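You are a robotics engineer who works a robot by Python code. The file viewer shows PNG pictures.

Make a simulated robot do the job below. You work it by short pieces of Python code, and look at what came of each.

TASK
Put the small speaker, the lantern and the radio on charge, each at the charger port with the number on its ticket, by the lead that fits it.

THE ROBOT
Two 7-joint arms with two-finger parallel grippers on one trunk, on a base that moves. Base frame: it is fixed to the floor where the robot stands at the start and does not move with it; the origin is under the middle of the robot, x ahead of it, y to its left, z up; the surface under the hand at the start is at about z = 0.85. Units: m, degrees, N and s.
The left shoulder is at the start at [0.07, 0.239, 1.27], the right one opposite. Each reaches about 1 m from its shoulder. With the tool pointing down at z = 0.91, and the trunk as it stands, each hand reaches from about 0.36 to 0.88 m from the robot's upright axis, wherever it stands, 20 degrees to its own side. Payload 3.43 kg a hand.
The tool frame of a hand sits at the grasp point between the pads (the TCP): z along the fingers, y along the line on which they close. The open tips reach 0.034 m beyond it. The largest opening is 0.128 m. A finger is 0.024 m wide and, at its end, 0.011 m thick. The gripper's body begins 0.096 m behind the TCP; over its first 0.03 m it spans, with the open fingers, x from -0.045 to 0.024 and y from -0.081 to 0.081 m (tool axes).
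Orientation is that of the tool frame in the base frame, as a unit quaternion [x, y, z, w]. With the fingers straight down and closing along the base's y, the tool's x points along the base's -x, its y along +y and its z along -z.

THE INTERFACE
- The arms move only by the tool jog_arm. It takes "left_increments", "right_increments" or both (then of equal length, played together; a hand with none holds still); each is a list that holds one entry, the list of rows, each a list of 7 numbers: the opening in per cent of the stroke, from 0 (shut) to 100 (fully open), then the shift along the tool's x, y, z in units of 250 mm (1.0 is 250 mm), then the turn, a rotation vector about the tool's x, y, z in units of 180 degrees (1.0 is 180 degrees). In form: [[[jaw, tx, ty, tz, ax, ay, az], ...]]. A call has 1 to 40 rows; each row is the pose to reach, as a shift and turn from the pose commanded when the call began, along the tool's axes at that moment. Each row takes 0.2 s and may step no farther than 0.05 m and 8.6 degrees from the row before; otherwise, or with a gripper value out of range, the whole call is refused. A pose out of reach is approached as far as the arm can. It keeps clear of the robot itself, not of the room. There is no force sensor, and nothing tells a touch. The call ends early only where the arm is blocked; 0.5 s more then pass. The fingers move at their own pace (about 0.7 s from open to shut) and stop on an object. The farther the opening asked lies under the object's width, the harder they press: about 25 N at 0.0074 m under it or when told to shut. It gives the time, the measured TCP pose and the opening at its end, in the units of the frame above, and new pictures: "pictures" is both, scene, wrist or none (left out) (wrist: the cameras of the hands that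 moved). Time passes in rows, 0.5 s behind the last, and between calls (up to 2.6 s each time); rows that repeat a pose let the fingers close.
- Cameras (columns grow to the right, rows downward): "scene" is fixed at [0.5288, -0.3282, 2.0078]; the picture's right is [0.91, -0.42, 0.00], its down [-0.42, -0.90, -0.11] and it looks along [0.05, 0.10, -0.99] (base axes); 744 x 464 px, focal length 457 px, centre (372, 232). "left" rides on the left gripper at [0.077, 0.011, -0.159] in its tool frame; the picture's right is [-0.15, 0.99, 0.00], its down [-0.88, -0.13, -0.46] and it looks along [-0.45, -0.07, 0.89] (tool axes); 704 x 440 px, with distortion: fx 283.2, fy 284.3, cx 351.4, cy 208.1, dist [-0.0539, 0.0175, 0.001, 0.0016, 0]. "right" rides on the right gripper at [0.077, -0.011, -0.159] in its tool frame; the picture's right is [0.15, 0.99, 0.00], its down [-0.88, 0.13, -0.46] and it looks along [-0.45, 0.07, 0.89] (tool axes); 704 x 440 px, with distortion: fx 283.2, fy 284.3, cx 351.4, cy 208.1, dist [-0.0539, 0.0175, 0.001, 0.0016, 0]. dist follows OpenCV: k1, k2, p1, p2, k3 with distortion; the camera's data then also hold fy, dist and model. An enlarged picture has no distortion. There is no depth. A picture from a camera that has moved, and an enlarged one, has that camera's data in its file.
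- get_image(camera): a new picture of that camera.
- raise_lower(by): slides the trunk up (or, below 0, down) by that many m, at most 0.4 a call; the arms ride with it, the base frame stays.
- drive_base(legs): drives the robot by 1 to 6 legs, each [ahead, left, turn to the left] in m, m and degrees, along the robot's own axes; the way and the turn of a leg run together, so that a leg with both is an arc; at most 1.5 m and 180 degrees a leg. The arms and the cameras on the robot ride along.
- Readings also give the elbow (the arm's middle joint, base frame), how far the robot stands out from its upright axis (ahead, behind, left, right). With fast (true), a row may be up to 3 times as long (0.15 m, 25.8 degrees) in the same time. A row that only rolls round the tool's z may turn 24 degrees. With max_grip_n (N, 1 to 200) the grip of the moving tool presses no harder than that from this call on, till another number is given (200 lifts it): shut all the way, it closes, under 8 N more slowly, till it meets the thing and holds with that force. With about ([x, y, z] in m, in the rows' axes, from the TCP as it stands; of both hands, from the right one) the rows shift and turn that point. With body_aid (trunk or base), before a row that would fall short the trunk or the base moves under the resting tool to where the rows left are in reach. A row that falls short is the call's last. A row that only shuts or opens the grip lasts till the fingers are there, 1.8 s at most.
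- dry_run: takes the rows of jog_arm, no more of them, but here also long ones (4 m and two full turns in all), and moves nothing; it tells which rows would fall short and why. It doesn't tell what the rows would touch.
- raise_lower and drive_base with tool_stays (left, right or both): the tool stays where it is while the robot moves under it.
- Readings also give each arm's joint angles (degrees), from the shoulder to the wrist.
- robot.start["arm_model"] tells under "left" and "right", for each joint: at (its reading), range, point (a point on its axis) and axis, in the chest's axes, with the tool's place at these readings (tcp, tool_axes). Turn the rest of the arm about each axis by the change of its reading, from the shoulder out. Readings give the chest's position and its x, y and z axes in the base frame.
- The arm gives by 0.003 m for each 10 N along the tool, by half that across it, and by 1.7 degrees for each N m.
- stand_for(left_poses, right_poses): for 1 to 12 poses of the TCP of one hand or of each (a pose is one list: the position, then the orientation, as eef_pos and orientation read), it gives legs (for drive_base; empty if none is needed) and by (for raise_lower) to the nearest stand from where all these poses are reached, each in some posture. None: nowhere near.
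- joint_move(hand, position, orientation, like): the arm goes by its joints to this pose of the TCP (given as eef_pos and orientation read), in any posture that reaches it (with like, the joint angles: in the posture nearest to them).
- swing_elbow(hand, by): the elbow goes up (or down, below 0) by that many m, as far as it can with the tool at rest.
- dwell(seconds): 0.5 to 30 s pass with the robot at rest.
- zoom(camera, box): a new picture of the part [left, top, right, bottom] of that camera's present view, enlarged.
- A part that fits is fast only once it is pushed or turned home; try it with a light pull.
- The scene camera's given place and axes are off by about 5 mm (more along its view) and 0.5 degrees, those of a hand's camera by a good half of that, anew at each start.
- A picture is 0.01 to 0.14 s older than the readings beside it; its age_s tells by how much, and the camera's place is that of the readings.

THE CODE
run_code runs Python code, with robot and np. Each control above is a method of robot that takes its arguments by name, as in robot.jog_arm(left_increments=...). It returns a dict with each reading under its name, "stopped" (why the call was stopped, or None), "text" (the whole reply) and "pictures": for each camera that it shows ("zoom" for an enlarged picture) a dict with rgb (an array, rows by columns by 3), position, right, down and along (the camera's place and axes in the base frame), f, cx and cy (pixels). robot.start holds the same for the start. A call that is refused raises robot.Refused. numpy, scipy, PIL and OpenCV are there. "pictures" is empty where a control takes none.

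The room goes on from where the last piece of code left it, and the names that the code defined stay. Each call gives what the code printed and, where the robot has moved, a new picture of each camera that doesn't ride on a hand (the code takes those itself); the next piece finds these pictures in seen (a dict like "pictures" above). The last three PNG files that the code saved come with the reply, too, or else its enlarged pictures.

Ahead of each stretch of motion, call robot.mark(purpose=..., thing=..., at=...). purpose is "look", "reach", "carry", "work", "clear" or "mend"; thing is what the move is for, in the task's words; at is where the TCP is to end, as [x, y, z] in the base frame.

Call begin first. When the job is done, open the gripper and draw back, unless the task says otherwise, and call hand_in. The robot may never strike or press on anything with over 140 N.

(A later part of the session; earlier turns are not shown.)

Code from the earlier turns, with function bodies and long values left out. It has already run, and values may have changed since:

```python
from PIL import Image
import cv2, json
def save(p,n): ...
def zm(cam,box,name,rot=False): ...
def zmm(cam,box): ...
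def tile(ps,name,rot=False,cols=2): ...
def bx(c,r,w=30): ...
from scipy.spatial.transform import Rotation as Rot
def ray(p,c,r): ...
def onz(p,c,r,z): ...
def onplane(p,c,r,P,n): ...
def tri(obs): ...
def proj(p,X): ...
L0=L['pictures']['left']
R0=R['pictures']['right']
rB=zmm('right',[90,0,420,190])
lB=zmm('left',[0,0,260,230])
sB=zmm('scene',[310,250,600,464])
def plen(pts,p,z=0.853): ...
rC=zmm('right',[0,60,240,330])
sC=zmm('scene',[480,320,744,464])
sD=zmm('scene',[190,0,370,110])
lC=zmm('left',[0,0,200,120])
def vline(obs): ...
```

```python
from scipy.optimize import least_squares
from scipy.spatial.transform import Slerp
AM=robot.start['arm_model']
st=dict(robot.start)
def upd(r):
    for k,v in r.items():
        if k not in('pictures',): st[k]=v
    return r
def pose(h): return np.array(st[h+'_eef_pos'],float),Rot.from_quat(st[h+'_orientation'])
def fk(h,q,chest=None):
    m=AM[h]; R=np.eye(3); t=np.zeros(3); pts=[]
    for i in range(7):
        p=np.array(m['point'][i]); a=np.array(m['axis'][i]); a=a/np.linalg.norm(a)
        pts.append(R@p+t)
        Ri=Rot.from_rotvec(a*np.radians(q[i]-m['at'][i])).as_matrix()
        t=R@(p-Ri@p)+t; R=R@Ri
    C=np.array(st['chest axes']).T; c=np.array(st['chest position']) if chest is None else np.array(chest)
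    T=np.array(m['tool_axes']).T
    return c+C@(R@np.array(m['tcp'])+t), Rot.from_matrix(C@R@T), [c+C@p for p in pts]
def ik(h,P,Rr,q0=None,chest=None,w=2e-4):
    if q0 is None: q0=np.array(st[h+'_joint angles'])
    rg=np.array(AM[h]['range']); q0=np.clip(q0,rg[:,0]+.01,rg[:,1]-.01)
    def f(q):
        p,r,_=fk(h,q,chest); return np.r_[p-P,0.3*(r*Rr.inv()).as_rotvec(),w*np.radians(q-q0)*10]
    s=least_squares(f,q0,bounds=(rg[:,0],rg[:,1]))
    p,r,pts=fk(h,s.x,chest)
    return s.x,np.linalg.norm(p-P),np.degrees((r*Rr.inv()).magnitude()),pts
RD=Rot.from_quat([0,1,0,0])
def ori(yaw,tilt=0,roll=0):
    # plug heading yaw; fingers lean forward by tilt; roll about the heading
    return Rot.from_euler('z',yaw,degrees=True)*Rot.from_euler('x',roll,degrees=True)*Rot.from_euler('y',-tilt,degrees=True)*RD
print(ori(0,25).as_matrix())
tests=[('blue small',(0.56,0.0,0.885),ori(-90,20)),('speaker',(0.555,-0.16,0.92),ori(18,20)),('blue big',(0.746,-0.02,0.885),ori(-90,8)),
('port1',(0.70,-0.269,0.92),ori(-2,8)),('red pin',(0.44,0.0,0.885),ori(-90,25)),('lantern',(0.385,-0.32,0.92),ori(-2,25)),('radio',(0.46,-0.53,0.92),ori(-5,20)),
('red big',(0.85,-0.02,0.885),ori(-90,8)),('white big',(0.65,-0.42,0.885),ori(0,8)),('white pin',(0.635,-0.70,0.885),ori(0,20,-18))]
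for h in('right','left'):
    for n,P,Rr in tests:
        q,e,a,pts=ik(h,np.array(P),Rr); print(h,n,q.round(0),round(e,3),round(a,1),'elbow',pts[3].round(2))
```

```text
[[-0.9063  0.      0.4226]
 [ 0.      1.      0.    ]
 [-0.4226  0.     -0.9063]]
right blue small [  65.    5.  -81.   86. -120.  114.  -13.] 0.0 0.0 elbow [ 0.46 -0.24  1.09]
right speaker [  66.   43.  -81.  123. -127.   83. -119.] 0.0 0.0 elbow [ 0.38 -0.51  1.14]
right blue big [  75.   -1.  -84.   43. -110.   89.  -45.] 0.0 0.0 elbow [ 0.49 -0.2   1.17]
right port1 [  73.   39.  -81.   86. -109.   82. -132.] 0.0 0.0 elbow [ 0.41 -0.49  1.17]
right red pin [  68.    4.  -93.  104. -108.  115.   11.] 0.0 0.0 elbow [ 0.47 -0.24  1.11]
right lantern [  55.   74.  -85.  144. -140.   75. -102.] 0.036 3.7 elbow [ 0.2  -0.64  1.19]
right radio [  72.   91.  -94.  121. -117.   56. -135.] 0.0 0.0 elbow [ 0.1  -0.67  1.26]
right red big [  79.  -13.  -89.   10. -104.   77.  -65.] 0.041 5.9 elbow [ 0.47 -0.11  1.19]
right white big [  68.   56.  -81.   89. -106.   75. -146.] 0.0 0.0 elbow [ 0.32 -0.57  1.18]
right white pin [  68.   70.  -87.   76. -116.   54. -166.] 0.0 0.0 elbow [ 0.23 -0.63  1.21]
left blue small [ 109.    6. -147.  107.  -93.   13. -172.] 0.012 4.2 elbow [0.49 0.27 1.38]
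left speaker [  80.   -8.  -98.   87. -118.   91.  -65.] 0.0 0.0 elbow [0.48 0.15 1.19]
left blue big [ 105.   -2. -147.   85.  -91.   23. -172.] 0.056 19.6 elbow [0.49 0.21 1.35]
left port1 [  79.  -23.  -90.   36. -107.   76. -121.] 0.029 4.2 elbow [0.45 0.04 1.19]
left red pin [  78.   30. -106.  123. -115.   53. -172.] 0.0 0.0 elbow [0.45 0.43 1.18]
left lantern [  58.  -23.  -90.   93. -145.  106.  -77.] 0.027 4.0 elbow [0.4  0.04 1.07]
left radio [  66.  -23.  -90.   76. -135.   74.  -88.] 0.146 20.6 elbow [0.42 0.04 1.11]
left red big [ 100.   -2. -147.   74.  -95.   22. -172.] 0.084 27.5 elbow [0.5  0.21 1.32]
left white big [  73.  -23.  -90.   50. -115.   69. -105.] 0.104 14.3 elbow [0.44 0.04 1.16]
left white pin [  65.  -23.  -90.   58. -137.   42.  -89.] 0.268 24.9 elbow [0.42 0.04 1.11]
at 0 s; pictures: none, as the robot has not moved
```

```python
from scipy.interpolate import PchipInterpolator, CubicSpline
ZT=0.85
def path(h,wps,g0=None,vmax=0.04,wmax=7.5,n=None,start=None,ease=True):
    """wps: list of (pos,Rot,opening m). smooth path -> list of (pos,Rot,opening)"""
    P0,R0_=pose(h) if start is None else start
    Ps=[P0]+[np.array(w[0],float) for w in wps]; Rs=[R0_]+[w[1] for w in wps]
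    G=[GR[h] if g0 is None else g0]+[w[2] for w in wps]
    d=[max(np.linalg.norm(Ps[i+1]-Ps[i])/vmax,np.degrees((Rs[i+1]*Rs[i].inv()).magnitude())/wmax,0.3) for i in range(len(wps))]
    s=np.r_[0,np.cumsum(d)]
    fp=PchipInterpolator(s,np.array(Ps)); fr=Slerp(s,Rot.concatenate(Rs))
    N=n or int(np.ceil(s[-1]+(2 if ease else 0)))
    while True:
        t=np.arange(1,N+1)/N
        if ease and N>2:
            a=min(0.5,2.0/N); u=np.where(t<a,t*t/(2*a),np.where(t>1-a,1-a-(1-t)**2/(2*a),t-a/2))/(1-a)
        else: u=t
        u=np.clip(u*s[-1],0,s[-1]); out=[(fp(x),fr(x),float(np.interp(x,s,G))) for x in u]
        pp=[P0]+[o[0] for o in out]; rr=[R0_]+[o[1] for o in out]
        ok=all(np.linalg.norm(pp[i+1]-pp[i])<0.049 and np.degrees((rr[i+1]*rr[i].inv()).magnitude())<8.5 for i in range(N))
        if ok or n: return out
        N+=1
GR={'left':0.128,'right':0.128}
CMD={h:pose(h) for h in('left','right')}
def rows(h,traj,base=None):
    P0,R0_=base or pose(h)
    return [[float(np.clip(g/0.128*100,0,100))]+list(map(float,R0_.inv().apply(p-P0)/0.25))+list(map(float,(R0_.inv()*r).as_rotvec()/np.pi)) for p,r,g in traj]
def ypr(Rr):
    e=(Rr*RD.inv()).as_euler('ZXY',degrees=True); return np.array([e[0],-e[2],e[1]])  # yaw,tilt,roll
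def show(hs=('right',)):
    for h in hs:
        P,Rr=pose(h); print(h,P,'yaw/tilt/roll',ypr(Rr).round(2),'grip',st[h+'_grip_width'],'q',st[h+'_joint angles'],'elbow',st[h+'_elbow'])
    print('t',st['clock'],'stopped',st['stopped'],'out',st['stands out'],'chest',st['chest position'])
def go(right=None,left=None,dry=False,**kw):
    a={}
    if right and left:
        n=max(len(right),len(left)); right=right+[right[-1]]*(n-len(right)); left=left+[left[-1]]*(n-len(left))
    if right: a['right_increments']=[rows('right',right)]
    if left: a['left_increments']=[rows('left',left)]
    if dry:
        r=robot.dry_run(**a); print(r['text']); return r
    r=upd(robot.jog_arm(**a,**kw))
    for h,t in(('right',right),('left',left)):
        if t: GR[h]=t[-1][2]; CMD[h]=t[-1][:2]
    if r['stopped']: print(r['text'])
    show([h for h,t in(('right',right),('left',left)) if t])
    return r
def sim(h,traj,chest=None,q=None,every=4):
    q=np.array(st[h+'_joint angles']) if q is None else q
    for i,(p,r,g) in enumerate(traj):
        q,e,a,pts=ik(h,p,r,q,chest)
        if i%every==0 or i==len(traj)-1: print(i,p.round(3),q.round(0),round(e,3),'elbow',pts[3].round(3))
    return q
zb=zmm('right',bx(503,125,22)); zs=zmm('scene',bx(333,163,25))
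# top face corners in the right camera's zoom
for z in (0.862,0.865):
    c=[onz(zb,*k,z) for k in [(305,181),(447,211),(421,279),(281,251)]]
    print(z,np.mean(c,0),[round(np.linalg.norm(c[i]-c[(i+1)%4]),4) for i in range(4)],np.degrees(np.arctan2(*((c[0]+c[3]-c[1]-c[2])[1::-1]))))
tr=path('right',[((0.565,-0.10,1.13),ori(-52,9),0.07),((0.559,0.012,0.975),ori(-90,15),0.035)])
tl=path('left',[((0.52,0.37,1.17),ori(-35,10),0.128)])
print(len(tr),len(tl)); go(tr,tl,dry=True); sim('right',tr); sim('left',tl)
```

```text
0.862 [ 0.5586 -0.0139  0.862 ] [np.float64(0.0289), np.float64(0.0128), np.float64(0.0286), np.float64(0.013)] -92.35476861007754
0.865 [ 0.5583 -0.0156  0.865 ] [np.float64(0.0287), np.float64(0.0127), np.float64(0.0285), np.float64(0.013)] -92.3547686100775
15 8
every row is in reach
0 [ 0.58  -0.289  1.23 ] [  97.   46.  -69.  100.  -80.  115. -121.] 0.0 elbow [ 0.387 -0.526  1.32 ]
4 [ 0.571 -0.186  1.19 ] [ 96.  36. -73. 107. -84. 110. -81.] 0.0 elbow [ 0.432 -0.468  1.316]
8 [ 0.564 -0.089  1.121] [ 92.  24. -80. 107. -91. 107. -42.] 0.0 elbow [ 0.476 -0.383  1.292]
12 [ 0.56  -0.007  1.009] [ 84.  10. -87.  96. -98. 106. -12.] 0.0 elbow [ 0.497 -0.283  1.228]
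14 [0.559 0.012 0.975] [  81.    7.  -89.   92. -100.  105.   -5.] 0.0 elbow [ 0.496 -0.259  1.207]
0 [0.576 0.176 1.154] [  99.   37.  -83.  105.  -80.  100. -112.] 0.0 elbow [0.427 0.474 1.327]
4 [0.54  0.303 1.164] [  98.   57.  -79.  116.  -82.   98. -144.] 0.0 elbow [0.327 0.583 1.311]
7 [0.52 0.37 1.17] [  97.   68.  -77.  117.  -81.   97. -164.] 0.0 elbow [0.261 0.624 1.301]
at 0 s; pictures: scene, 037_zoom.png, 038_zoom.png
```

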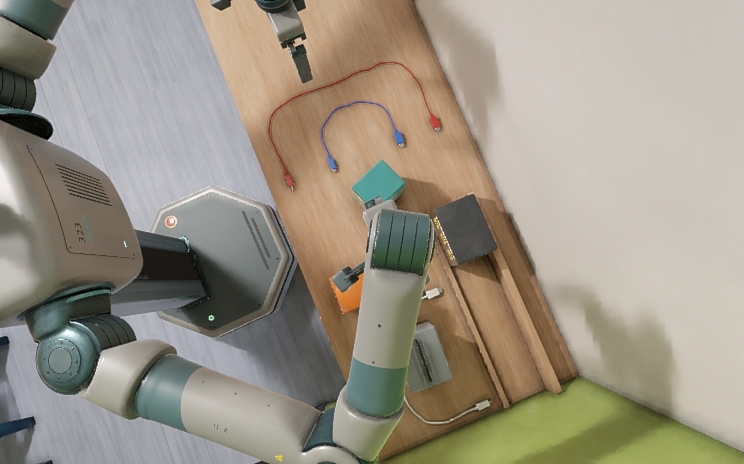

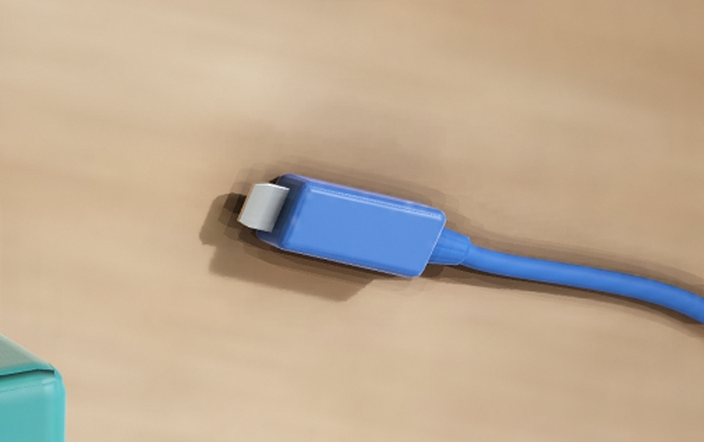

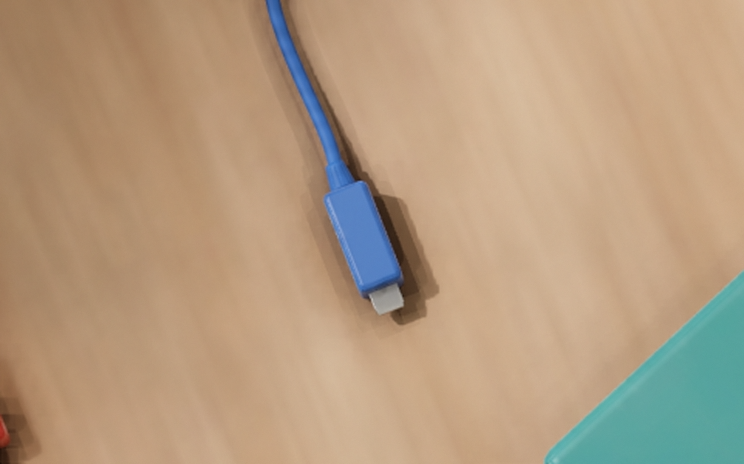

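```python
def zat(cam,X,w=22,base=None):
    p=base or robot.get_image(camera=cam)['pictures'][cam]
    c=proj(p,X); return zmm(cam,[float(x) for x in bx(c[0],c[1],w)])
K0={}
for n,X in dict(chg=(0.722,-0.31,0.905),spk=(0.585,-0.152,0.91),bs=(0.559,-0.014,0.86),bb=(0.746,-0.022,0.86),rp=(0.441,-0.007,0.86),wb=(0.652,-0.419,0.86),wp=(0.646,-0.71,0.86)).items():
    K0['r_'+n]=zat('right',X,30,R0)
    if n!='wp': K0['l_'+n]=zat('left',X,30,L0)
robot.mark(purpose='reach',thing='small plug of the blue lead',at=[0.559,0.0,0.886])
tl=path('left',[((0.54,0.34,1.17),ori(-28,10),0.128)])
r=go(tr,tl,pictures='wrist')
R1=r['pictures']['right']; save(R1,'a.png'); L1=r['pictures']['left']; save(L1,'b.png')
z=zat('right',(0.559,-0.014,0.86),37,R1); save(z,'c.png'); K1={'bs':z}
```

```text
right [0.5576 0.0126 0.9755] yaw/tilt/roll [-90.    15.11   0.  ] grip 0.0351 q [92.3, 6.2, -103.3, 92.9, -89.5, 91.8, -3.4] elbow [0.4991, -0.2536, 1.2796]
left [0.5408 0.3382 1.171 ] yaw/tilt/roll [-27.78  10.21  -0.19] grip 0.128 q [96.9, 62.8, -76.4, 116.8, -82.8, 96.9, -152.8] elbow [0.2904, 0.6054, 1.3072]
t 5.0 stopped None out [0.623, 0.299, 0.686, 0.317] chest [0.0048, 0.0026, 1.2725]
at 5 s; pictures: scene, a.png, b.png, c.png
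```

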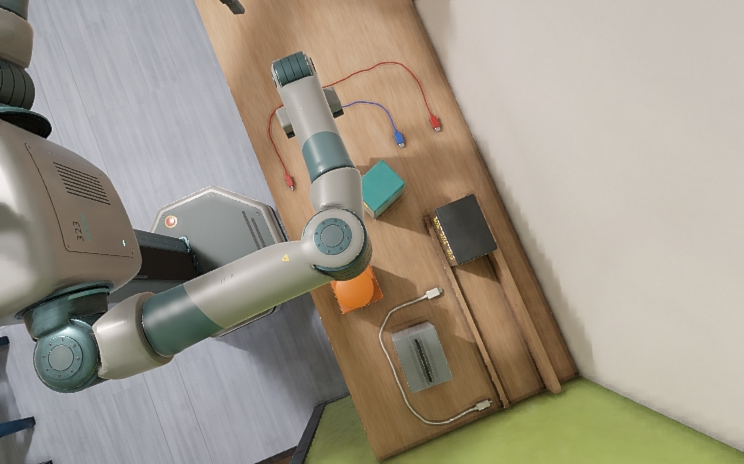

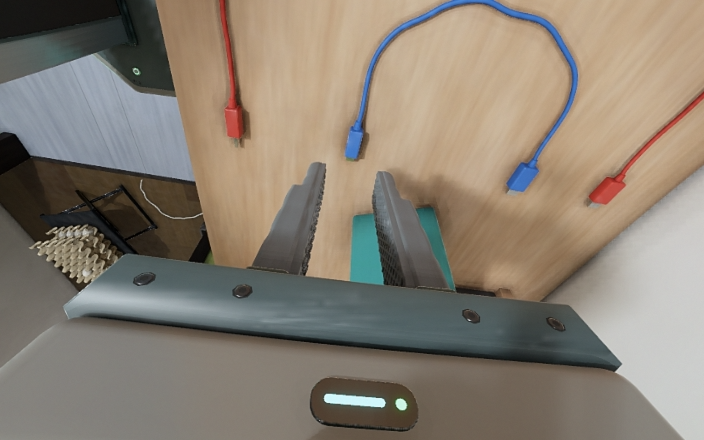

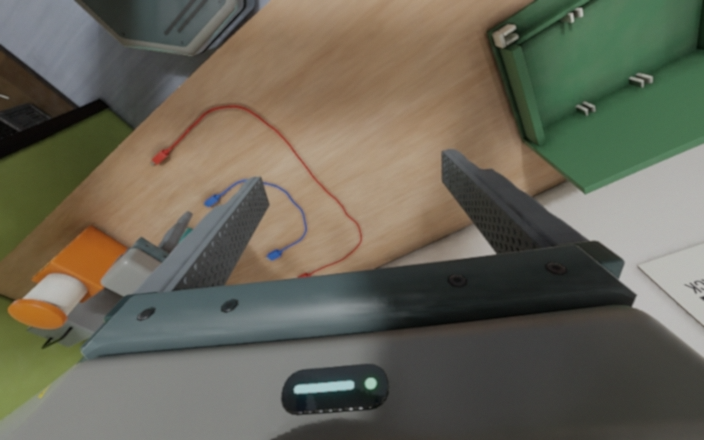

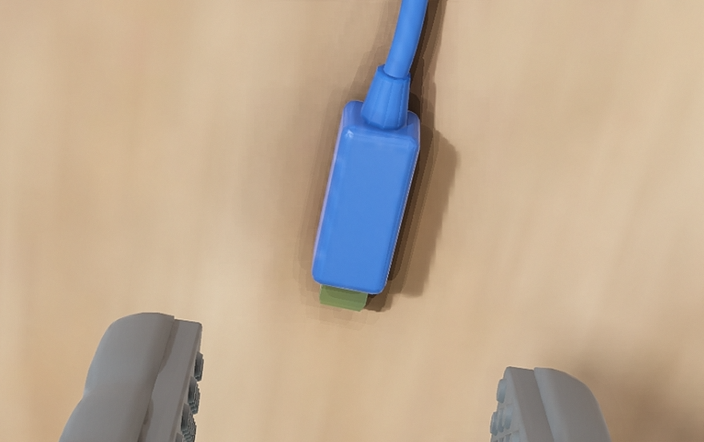

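```python
def draw(p,segs,name=None,col=(255,0,255),im=None,sc=2):
    if im is None: im=cv2.resize(p['rgb'],None,fx=sc,fy=sc,interpolation=cv2.INTER_CUBIC)
    for a,b in segs:
        A=(proj(p,a)+0.5)*sc-0.5;B=(proj(p,b)+0.5)*sc-0.5
        cv2.line(im,tuple(int(round(v*16)) for v in A),tuple(int(round(v*16)) for v in B),col,1,cv2.LINE_AA,4)
    if name: Image.fromarray(im).save(name)
    return im
def boxsegs(C,Rr,half):
    pts=[np.array(C)+Rr.apply(np.array(half)*[i,j,k]) for i in(-1,1) for j in(-1,1) for k in(-1,1)]
    return [(pts[a],pts[b]) for a in range(8) for b in range(a+1,8) if bin(a^b).count('1')==1]
def Rz(a): return Rot.from_euler('z',a,degrees=True)
def fingersegs(h='right'):
    P,Rr=pose(h); g=st[h+'_grip_width']; s=[]
    for sg in(-1,1): s+=boxsegs(P+Rr.apply([0,sg*(g/2+0.0055),0.024]),Rr,(0.012,0.0055,0.01))
    return s
zf=zmm('right',[290,110,420,200])
im=draw(zf,fingersegs()); draw(zf,boxsegs((0.5586,-0.0139,0.857),Rz(-92.4),(0.015,0.0065,0.007)),'a.png',(0,255,0),im)
tile([K0['r_bs'],K0['l_bs'],K0['r_spk'],K0['r_chg']],'b.png')
S1=seen['scene']
tile([zmm('scene',[320,255,400,325]),zmm('left',[0,215,130,345]),zmm('scene',[375,310,470,400]),zmm('scene',[345,155,415,225])],'c.png')
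```

```text
at 5 s; pictures: a.png, b.png, c.png
```

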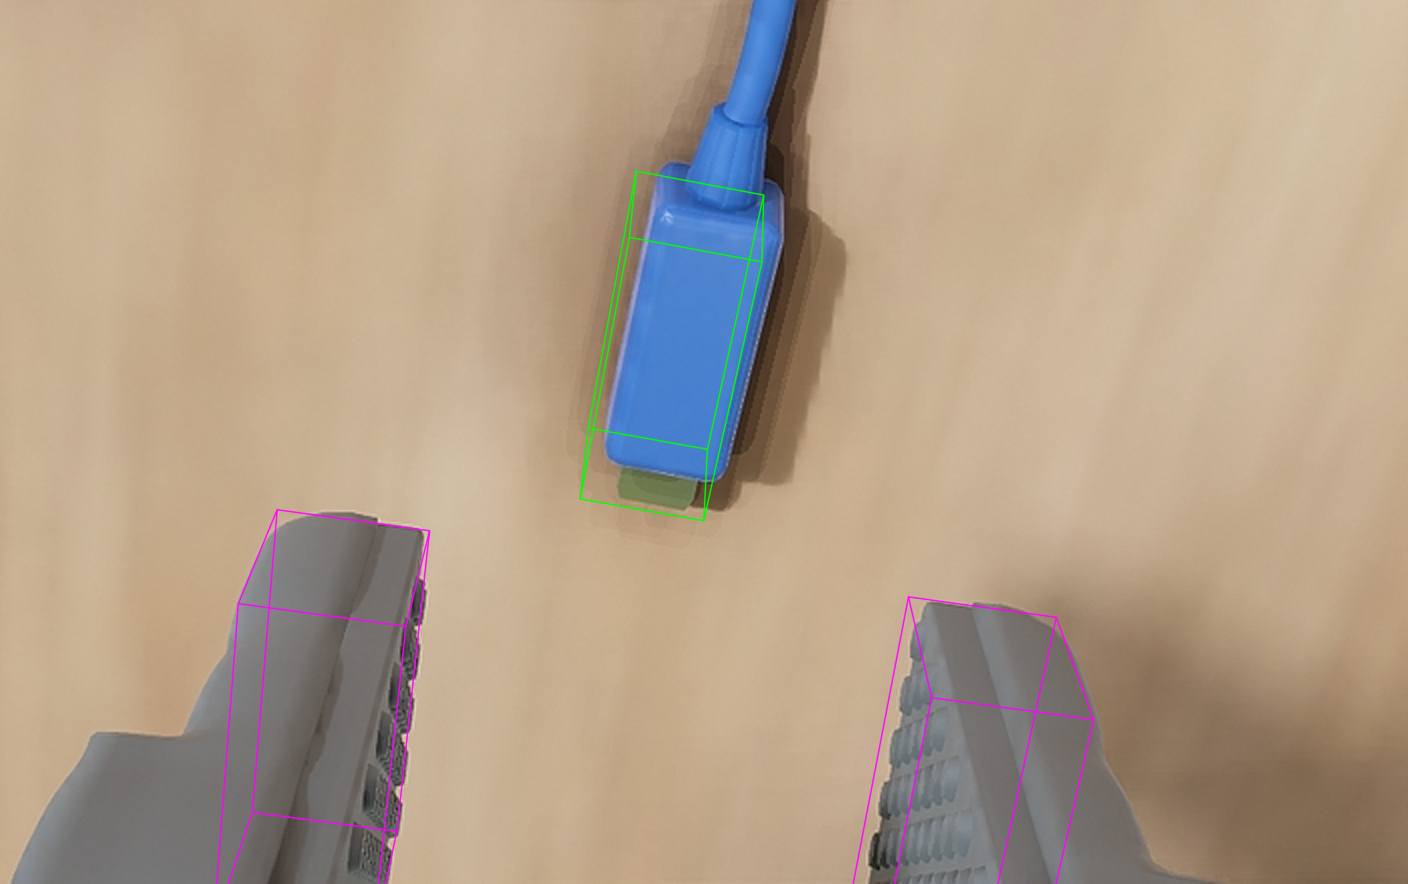

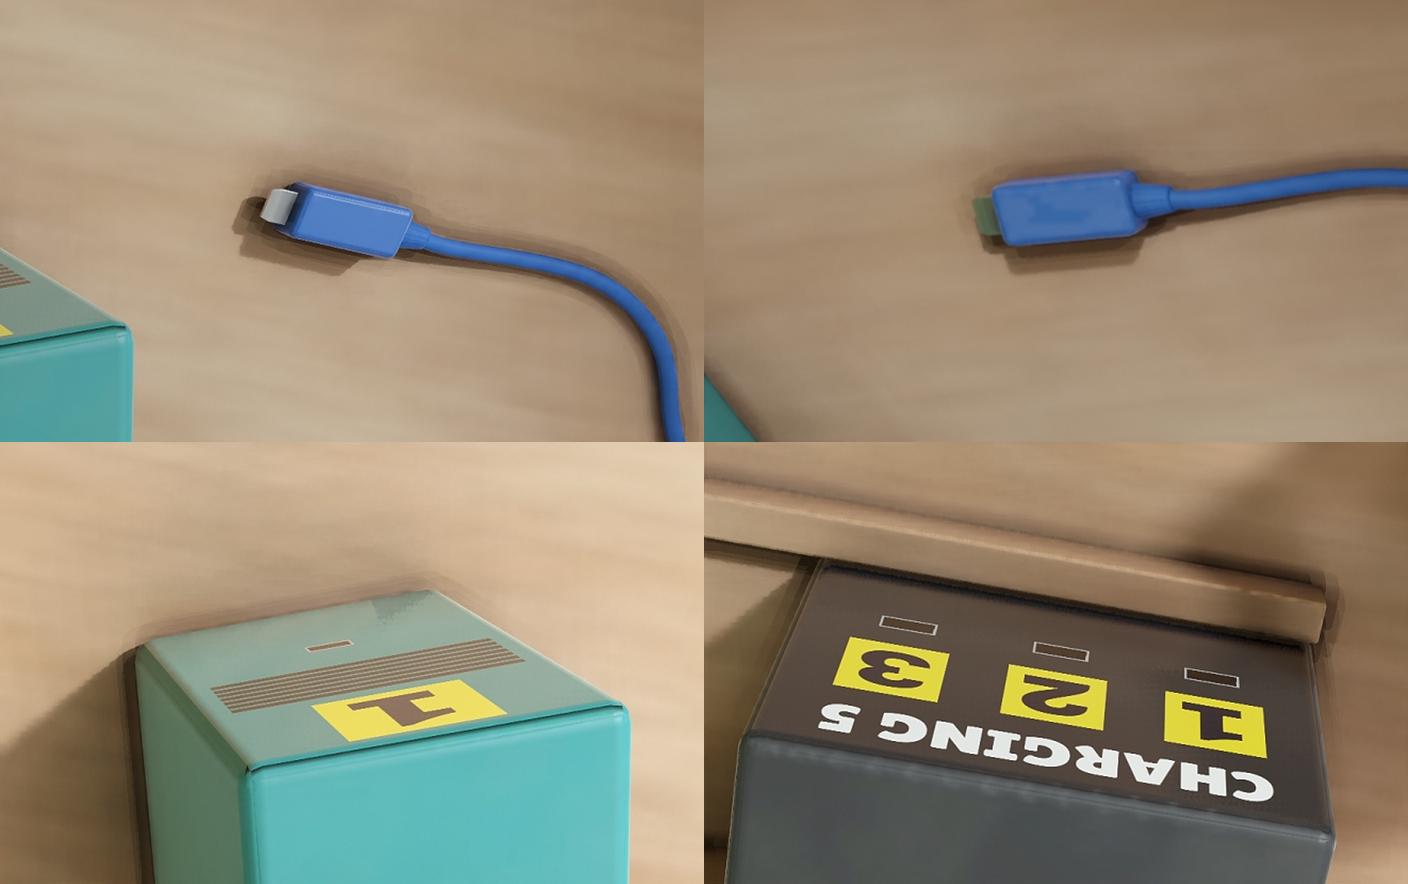

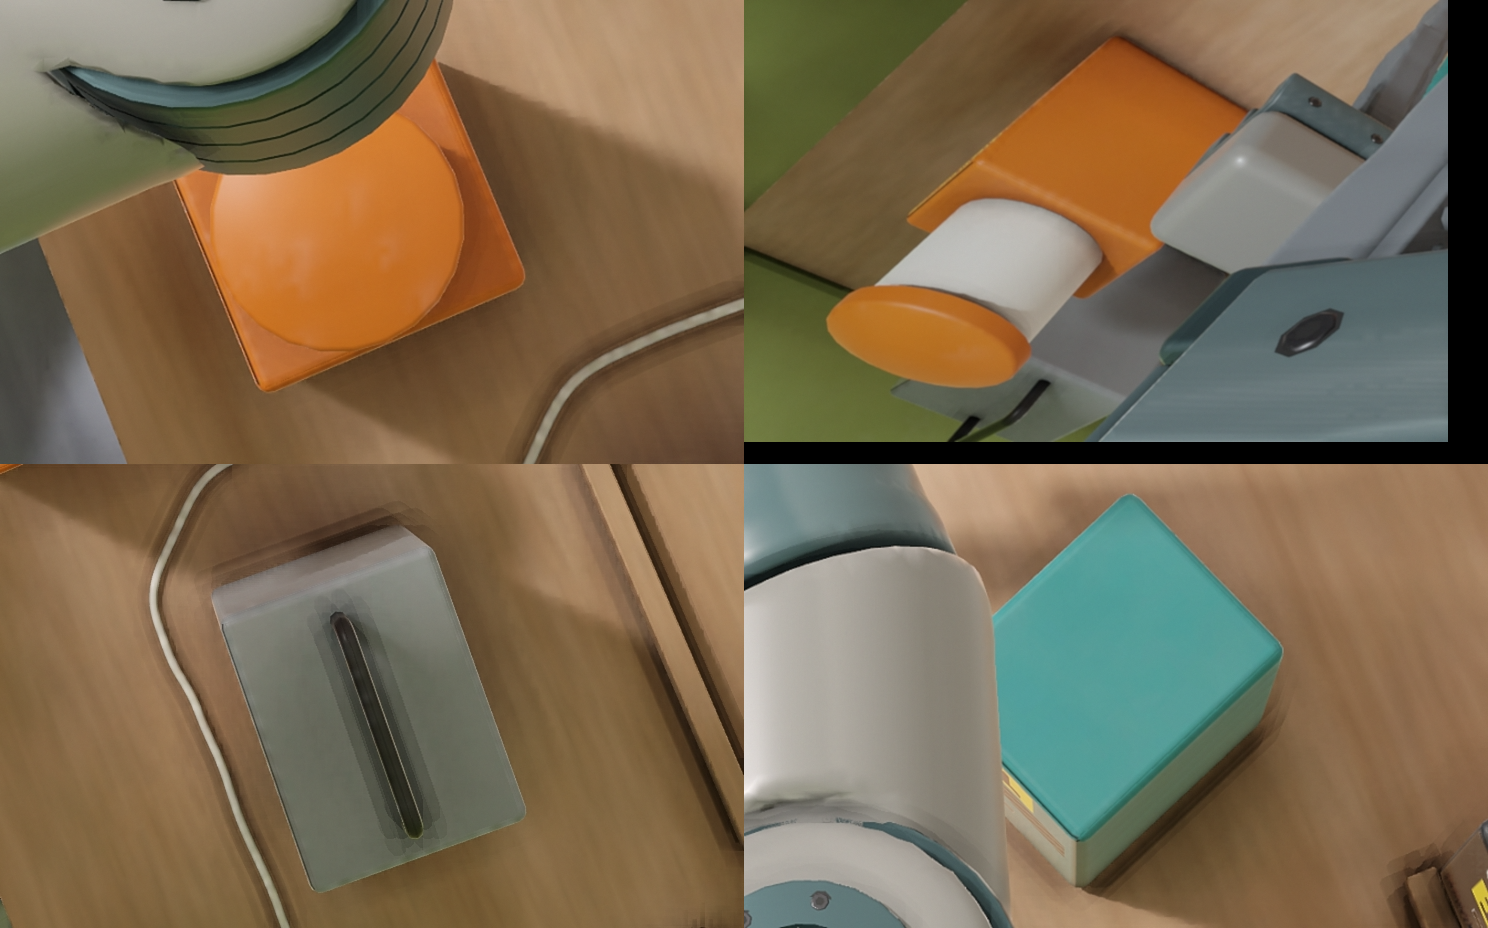

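```python
from scipy.spatial import ConvexHull
from scipy.ndimage import map_coordinates, gaussian_filter
def projN(p,X):
    v=X-np.array(p['position']); M=np.array([p['right'],p['down'],p['along']]); c=v@M.T
    return np.c_[p['cx']+p['f']*c[:,0]/c[:,2],p['cy']+p['f']*c[:,1]/c[:,2]]
def score(p,col):
    im=p['rgb'].astype(float)+8; R_,G_,B_=im[...,0],im[...,1],im[...,2]; s=R_+G_+B_
    if col=='blue': v=(B_-R_)/s
    elif col=='red': v=(R_-G_)/s
    elif col=='white': v=(B_-R_)/s+s/3000
    return gaussian_filter(v,0.8)
def rbox_support(p,C,Rr,half,rad,ns):
    h=np.array(half)-rad
    V=np.array(C)+Rr.apply(np.array([[i,j,k] for i in(-1,1) for j in(-1,1) for k in(-1,1)])*h)
    uv=projN(p,V); M=np.array([p['right'],p['down'],p['along']]); c=(V-np.array(p['position']))@M.T
    x,y=c[:,0]/c[:,2],c[:,1]/c[:,2]
    rr=rad*p['f']/c[:,2][None,:]*np.sqrt(1+(ns[:,0:1]*x+ns[:,1:2]*y)**2)
    S=ns@uv.T+rr
    return S.max(1),uv,rr
def edgepts(p,col,C,Rr,half,rad,rng=10,sc=None):
    sc=score(p,col) if sc is None else sc
    _,uv,rr=rbox_support(p,C,Rr,half,rad,np.array([[1.,0]]))
    hv=ConvexHull(uv).vertices; pts=[];ns=[]
    for a,b in zip(hv,np.roll(hv,-1)):
        e=uv[b]-uv[a]; l=np.linalg.norm(e)
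        if l<8: continue
        n=np.array([e[1],-e[0]])/l
        for t in np.linspace(0.02,0.98,max(3,int(l/4))):
            q=uv[a]+t*e+n*rr[0].mean(); s=np.arange(-rng,rng+.01,0.25)
            if not(rng<q[0]<sc.shape[1]-rng and rng<q[1]<sc.shape[0]-rng): continue
            v=map_coordinates(sc,[q[1]+s*n[1],q[0]+s*n[0]],order=1); g=-np.gradient(v); k=g.argmax()
            if v[:k+1].max()-v[k:].min()>0.10 and 1<k<len(s)-2: pts.append(q+s[k]*n); ns.append(n)
    return np.array(pts),np.array(ns)
def sil_res(p,pts,C,Rr,half,rad):
    # signed distance of points to the convex outline
    an=np.radians(np.arange(0,360,3.)); ns=np.c_[np.cos(an),np.sin(an)]
    _,uv,_=rbox_support(p,C,Rr,half,rad,ns[:1]); hv=ConvexHull(uv).vertices
    e=uv[np.roll(hv,-1)]-uv[hv]; ns=np.r_[ns,np.c_[e[:,1],-e[:,0]]/np.linalg.norm(e,axis=1)[:,None]]
    S,_,_=rbox_support(p,C,Rr,half,rad,ns)
    return (pts@ns.T-S).max(1)
def centroid_init(p,col,z,thr):
    sc=score(p,col); m=(sc>thr).astype(np.uint8); dt=cv2.distanceTransform(m,cv2.DIST_L2,5)
    core=(dt>0.7*dt.max()).astype(np.uint8); n,lab,stt,cen=cv2.connectedComponentsWithStats(core)
    k=1+np.argmin(np.linalg.norm(cen[1:]-[sc.shape[1]/2,sc.shape[0]/2],axis=1)); return onz(p,*cen[k],z)
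def fit_views(views,col,yaw,dims,rad=0.0015,freedims=True,zt=0.85,init=None):
    n=len(views); thr={'blue':0.08,'red':0.22,'white':0.15}[col]
    x=np.r_[np.concatenate([(centroid_init(p,col,zt+dims[2]/2,thr) if init is None else np.array(init))[:2] for p in views])*1000,[yaw]*n,np.array(dims)*1000]
    scs=[score(p,col) for p in views]; d0=np.array(dims)*1000
    def un(x,i): return (x[2*i]/1000,x[2*i+1]/1000,zt+x[-1]/2000),Rz(x[2*n+i]),x[-3:]/2000
    for rng in(14,8,5,3):
        E=[edgepts(p,col,*un(x,i),rad,rng,scs[i])[0] for i,p in enumerate(views)]
        f=lambda x:np.concatenate([sil_res(p,E[i],*un(x,i),rad) for i,p in enumerate(views)]+[(x[-3:]-d0)*(0.1 if freedims else 300)])
        s=least_squares(f,x,loss='cauchy',f_scale=max(0.7,rng/6),diff_step=None); x=s.x
    return [(np.array(un(x,i)[0]),x[2*n+i]) for i in range(n)],x[-3:],np.median(abs(s.fun))
res=fit_views([K1['bs'],K0['r_bs'],K0['l_bs'],zs],'blue',-92,(0.03,0.013,0.010)); print(res)
K1['bb']=zat('right',(0.746,-0.022,0.855),30,R1);K1['rp']=zat('right',(0.441,-0.007,0.855),37,R1);K1['rb']=zat('right',(0.85,-0.022,0.855),30,R1)
KS={n:zat('scene',X,25,S1) for n,X in dict(bb=(0.746,-0.022,0.86),rp=(0.441,-0.007,0.86),rb=(0.85,-0.022,0.86),wb=(0.652,-0.419,0.86),wp=(0.646,-0.71,0.86)).items()}
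res_rp=fit_views([K1['rp'],K0['r_rp'],K0['l_rp'],KS['rp']],'red',-92,(0.03,0.014,0.012)); print(res_rp)
res_bb=fit_views([K1['bb'],K0['l_bb'],KS['bb']],'blue',-92,(0.03,0.018,0.011)); print(res_bb)
res_rb=fit_views([K1['rb'],KS['rb']],'red',-92,(0.03,0.018,0.011)); print(res_rb)
ims=[dict(rgb=draw(p,boxsegs(c,Rz(y),res[1]/2000),sc=1)) for p,(c,y) in zip([K1['bs'],K0['r_bs'],K0['l_bs'],zs],res[0])]
tile(ims,'a.png')
ims=[dict(rgb=draw(p,boxsegs(c,Rz(y),res_rp[1]/2000),sc=1)) for p,(c,y) in zip([K1['rp'],K0['r_rp']],res_rp[0])]+[dict(rgb=draw(p,boxsegs(c,Rz(y),res_bb[1]/2000),sc=1)) for p,(c,y) in zip([K1['bb'],K0['l_bb']],res_bb[0])]
tile(ims,'b.png')
```

```text
Traceback (most recent call last):
  File "code15", line 56, in <module>
    res=fit_views([K1['bs'],K0['r_bs'],K0['l_bs'],zs],'blue',-92,(0.03,0.013,0.010)); print(res)
  File "code15", line 54, in fit_views
    s=least_squares(f,x,loss='cauchy',f_scale=max(0.7,rng/6),diff_step=None); x=s.x
  File "code15", line 53, in <lambda>
    f=lambda x:np.concatenate([sil_res(p,E[i],*un(x,i),rad) for i,p in enumerate(views)]+[(x[-3:]-d0)*(0.1 if freedims else 300)])
                               ~~~~~~~^^^^^^^^^^^^^^^^^^^^^
  File "code15", line 41, in sil_res
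    return (pts@ns.T-S).max(1)
            ~~~^~~~~
ValueError: matmul: Input operand 1 has a mismatch in its core dimension 0, with gufunc signature (n?,k),(k,m?)->(n?,m?) (size 2 is different from 0)
at 5 s; pictures: none, as the robot has not moved
```

```python
for p in [K1['bs'],K0['r_bs'],K0['l_bs'],zs]:
    sc=score(p,'blue'); print(sc.min(),np.median(sc),sc.max(),centroid_init(p,'blue',0.855,0.08),p['rgb'].shape)
```

```text
-0.22092008855868234 -0.09640537232306022 0.42577963071157654 [ 0.5608 -0.0106  0.855 ] (442, 704, 3)
-0.28410996356917134 -0.09715651006132511 0.3580592168907004 [ 0.624  -0.0767  0.855 ] (442, 704, 3)
-0.21385535512779907 -0.10877433546846983 0.3888977260855245 [ 0.5566 -0.0124  0.855 ] (442, 704, 3)
-0.5032241398368323 -0.12566347915072765 0.3366970705826434 [ 0.6294 -0.103   0.855 ] (464, 744, 3)
at 5 s; pictures: none, as the robot has not moved
```

```python
def centroid_init(p,col,z,thr):
    sc=score(p,col); im=p['rgb'].astype(int)
    m=(sc>thr)
    if col=='blue': m&=(im[...,2]-im[...,1]>25)
    H,W=m.shape; yy,xx=np.mgrid[:H,:W]; m&=((xx-W/2)**2+(yy-H/2)**2<170**2)
    dt=cv2.distanceTransform(m.astype(np.uint8),cv2.DIST_L2,5)
    core=(dt>0.75*dt.max()).astype(np.uint8); n,lab,stt,cen=cv2.connectedComponentsWithStats(core)
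    k=1+np.argmin(np.linalg.norm(cen[1:]-[W/2,H/2],axis=1)); return onz(p,*cen[k],z)
res=fit_views([K1['bs'],K0['r_bs'],K0['l_bs'],zs],'blue',-92,(0.03,0.013,0.010)); print(res)
K1['bb']=zat('right',(0.746,-0.022,0.855),30,R1);K1['rp']=zat('right',(0.441,-0.007,0.855),37,R1);K1['rb']=zat('right',(0.85,-0.022,0.855),30,R1)
KS={n:zat('scene',X,25,S1) for n,X in dict(bb=(0.746,-0.022,0.86),rp=(0.441,-0.007,0.86),rb=(0.85,-0.022,0.86),wb=(0.652,-0.419,0.86),wp=(0.646,-0.71,0.86)).items()}
res_rp=fit_views([K1['rp'],K0['r_rp'],K0['l_rp'],KS['rp']],'red',-92,(0.03,0.014,0.012)); print(res_rp)
res_bb=fit_views([K1['bb'],K0['l_bb'],KS['bb']],'blue',-92,(0.03,0.018,0.011)); print(res_bb)
res_rb=fit_views([K1['rb'],KS['rb']],'red',-92,(0.03,0.018,0.011)); print(res_rb)
ims=[dict(rgb=draw(p,boxsegs(c,Rz(y),res[1]/2000),sc=1)) for p,(c,y) in zip([K1['bs'],K0['r_bs'],K0['l_bs'],zs],res[0])]
tile(ims,'a.png')
ims=[dict(rgb=draw(p,boxsegs(c,Rz(y),res_rp[1]/2000),sc=1)) for p,(c,y) in zip([K1['rp'],K0['r_rp']],res_rp[0])]+[dict(rgb=draw(p,boxsegs(c,Rz(y),res_bb[1]/2000),sc=1)) for p,(c,y) in zip([K1['bb'],K0['l_bb']],res_bb[0])]
tile(ims,'b.png')
```

```text
([(array([ 0.5605, -0.0113,  0.8562]), np.float64(-93.45452742396681)), (array([ 0.5589, -0.0108,  0.8562]), np.float64(-93.05932777325036)), (array([ 0.5564, -0.0123,  0.8562]), np.float64(-93.68387775632891)), (array([ 0.5632, -0.0071,  0.8562]), np.float64(-92.9279081594855))], array([29.1047, 12.9746, 12.4873]), np.float64(0.21608168310260112))
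([(array([ 0.444 , -0.0063,  0.8578]), np.float64(-92.32550829178709)), (array([ 0.4406, -0.0064,  0.8578]), np.float64(-92.14248575229804)), (array([ 0.4388, -0.006 ,  0.8578]), np.float64(-92.26410392945401)), (array([ 0.4449, -0.0028,  0.8578]), np.float64(-93.58279400289166))], array([28.6048, 11.0252, 15.6602]), np.float64(0.31767320842988056))
([(array([ 0.7455, -0.0229,  0.8557]), np.float64(-93.30301542936033)), (array([ 0.7412, -0.0173,  0.8557]), np.float64(-92.65798140403714)), (array([ 0.7484, -0.0179,  0.8557]), np.float64(-92.7821926160702))], array([29.7024, 17.7507, 11.398 ]), np.float64(0.32719651883974166))
([(array([ 0.8478, -0.0236,  0.8557]), np.float64(-91.91264800448886)), (array([ 0.8509, -0.0186,  0.8557]), np.float64(-92.42405081511741))], array([29.5903, 17.4517, 11.4176]), np.float64(0.14986572105112828))
at 5 s; pictures: a.png, b.png
```

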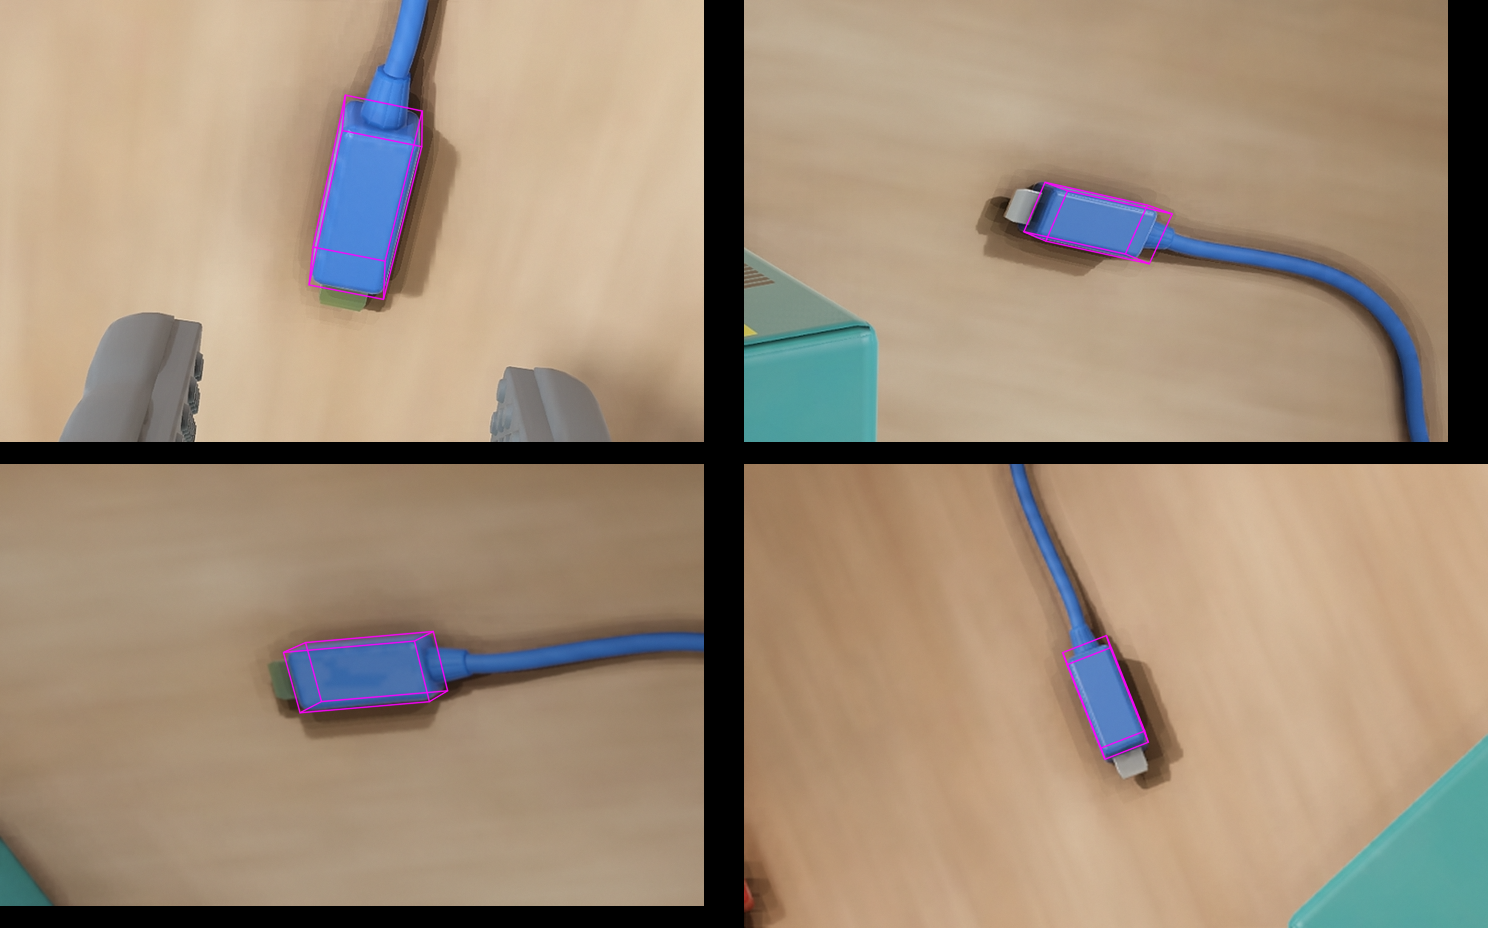

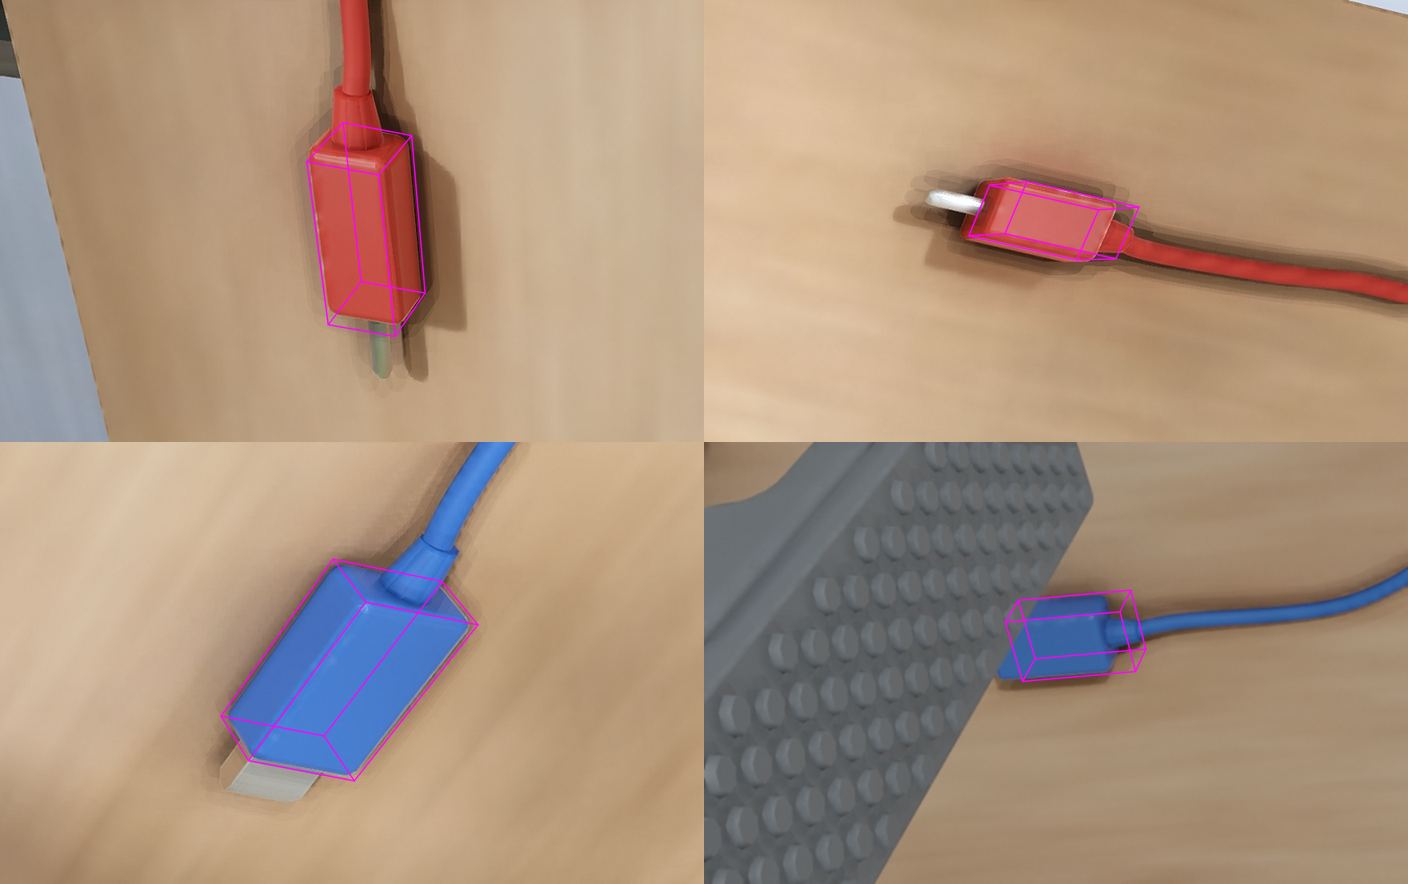

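```python
def grasp_pose(C,yaw,tilt,low=0.851,back=0.001,roll=0):
    Rr=ori(yaw,tilt,roll); T=np.array([C[0],C[1],low+0.012*np.sin(np.radians(tilt))])-Rz(yaw).apply([back,0,0])
    return T-Rr.apply([0,0,0.034]),Rr
P,Rr=grasp_pose((0.5601,-0.0113),-93.3,15)
print(P)
r=go(path('right',[(P,Rr,0.030)],vmax=0.025),pictures='wrist')
R2=r['pictures']['right']; K2={'bs':zat('right',(0.5605,-0.0113,0.856),37,R2)}
K2['rp']=zat('right',(0.444,-0.0063,0.856),37,R2);K2['bb']=zat('right',(0.7455,-0.0229,0.856),37,R2)
im=draw(K2['bs'],fingersegs()); draw(K2['bs'],boxsegs((0.5605,-0.0113,0.8558),Rz(-93.3),(0.0146,0.0065,0.0058)),'a.png',(0,255,0),im); save(R2,'b.png')
```

```text
[ 0.5607 -0.0015  0.8869]
right [ 0.5611 -0.0023  0.8875] yaw/tilt/roll [-93.16  14.96  -0.4 ] grip 0.0308 q [85.1, 6.5, -107.6, 89.0, -95.5, 86.7, -2.6] elbow [0.4953, -0.258, 1.2253]
t 7.0 stopped None out [0.631, 0.299, 0.686, 0.326] chest [0.0049, 0.0027, 1.2724]
at 7 s; pictures: scene, a.png, b.png
```

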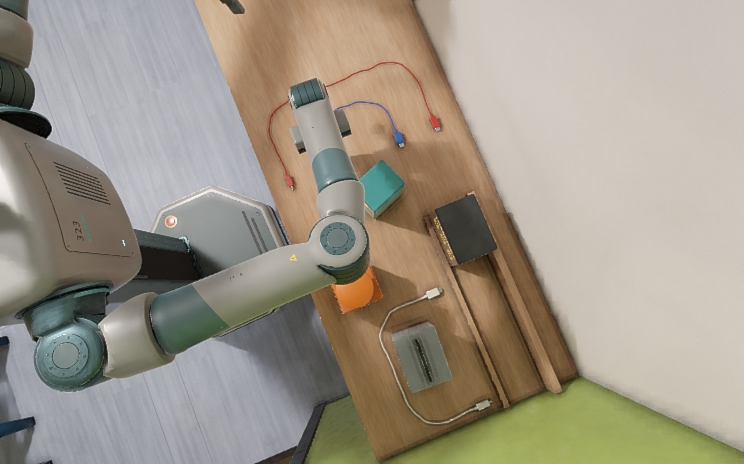

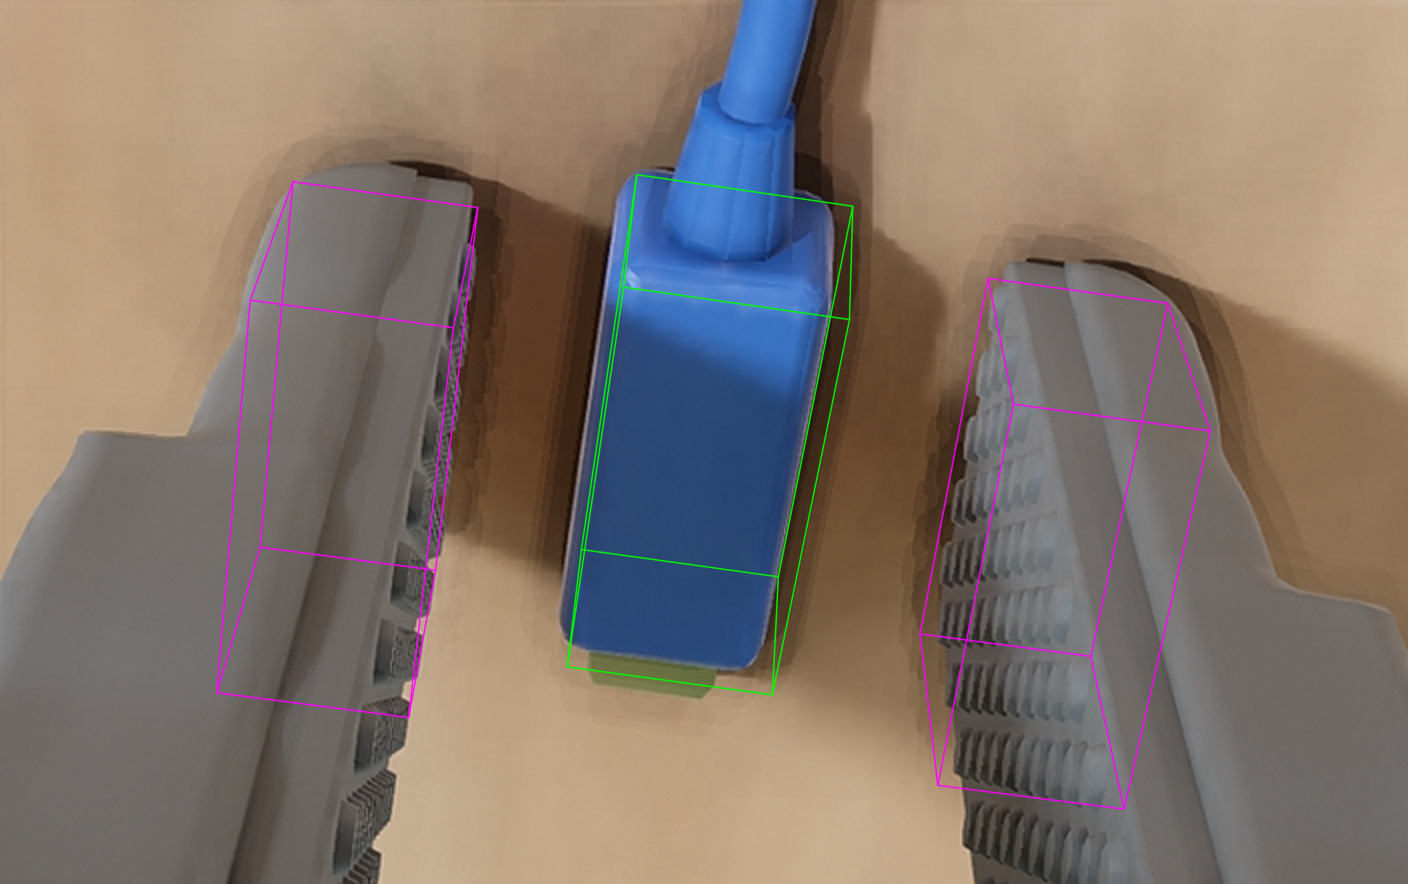

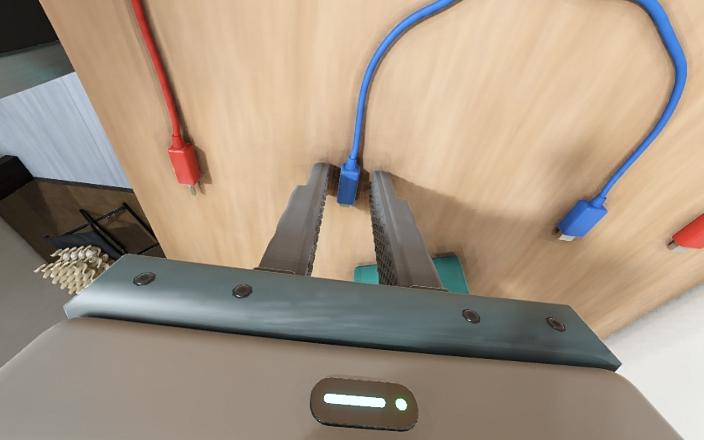

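```python
def camrel(p,P,Rr):
    return Rr.inv().apply(np.array(p['position'])-P),Rr.inv().apply(np.array(p['along'])),Rr.inv().apply(np.array(p['right']))
print(camrel(R0,np.array(robot.start['right_eef_pos']),Rot.from_quat(robot.start['right_orientation'])))
print(camrel(R1,np.array([0.5576,0.0126,0.9755]),ori(-90,15.11,0)))
print(camrel(R2,*pose('right')), st['right_orientation'])
print(camrel(K2['bs'],*pose('right')))
print({k:v for k,v in K2['bs'].items() if k!='rgb'}); print({k:v for k,v in zf.items() if k!='rgb'})
P,Rr=pose('right'); G1=(P,Rr)
r=go([(P,Rr,0.0)],pictures='wrist')
R3=r['pictures']['right']; K3=zat('right',(0.5605,-0.0113,0.856),37,R3)
im=draw(K3,fingersegs()); draw(K3,boxsegs((0.5605,-0.0113,0.8558),Rz(-93.3),(0.0146,0.0065,0.0058)),'a.png',(0,255,0),im)
print(camrel(K3,*pose('right')))
```

```text
(array([ 0.0779, -0.0128, -0.1582]), array([-0.4494,  0.0665,  0.8908]), array([ 0.1452,  0.9894, -0.0006]))
(array([ 0.0763, -0.0093, -0.1574]), array([-0.4488,  0.065 ,  0.8912]), array([ 0.1429,  0.9898, -0.0003]))
(array([ 0.0782, -0.0101, -0.1564]), array([-0.4522,  0.0683,  0.8893]), array([ 0.1451,  0.9894, -0.0022])) [0.72, 0.682, -0.097, 0.087]
(array([ 0.0782, -0.0101, -0.1564]), array([-0.4522,  0.0683,  0.8893]), array([ 0.1451,  0.9894, -0.0022]))
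{'position': array([0.5583, 0.114 , 1.0185]), 'right': array([ 0.9954,  0.086 , -0.0423]), 'down': array([ 0.0922, -0.7382,  0.6683]), 'along': array([ 0.0263, -0.669 , -0.7428]), 'f': 1674.2, 'cx': 366.7, 'cy': 351.7, 'age_s': 0.029}
{'position': array([0.5483, 0.1273, 1.1076]), 'right': array([ 0.9898,  0.138 , -0.037 ]), 'down': array([ 0.1273, -0.7334,  0.6678]), 'along': array([ 0.065 , -0.6656, -0.7434]), 'f': 1378.9, 'cx': 334.9, 'cy': 480.8, 'age_s': 0.038}
right [ 0.5609 -0.0019  0.8876] yaw/tilt/roll [-93.25  15.06  -0.47] grip 0.012 q [85.1, 6.4, -107.6, 89.0, -95.4, 86.8, -2.6] elbow [0.4954, -0.2557, 1.2268]
t 7.6 stopped None out [0.631, 0.299, 0.686, 0.325] chest [0.0049, 0.0027, 1.2724]
(array([ 0.078 , -0.0102, -0.1595]), array([-0.4513,  0.0696,  0.8897]), array([ 0.1475,  0.9891, -0.0025]))
at 8 s; pictures: scene, a.png
```

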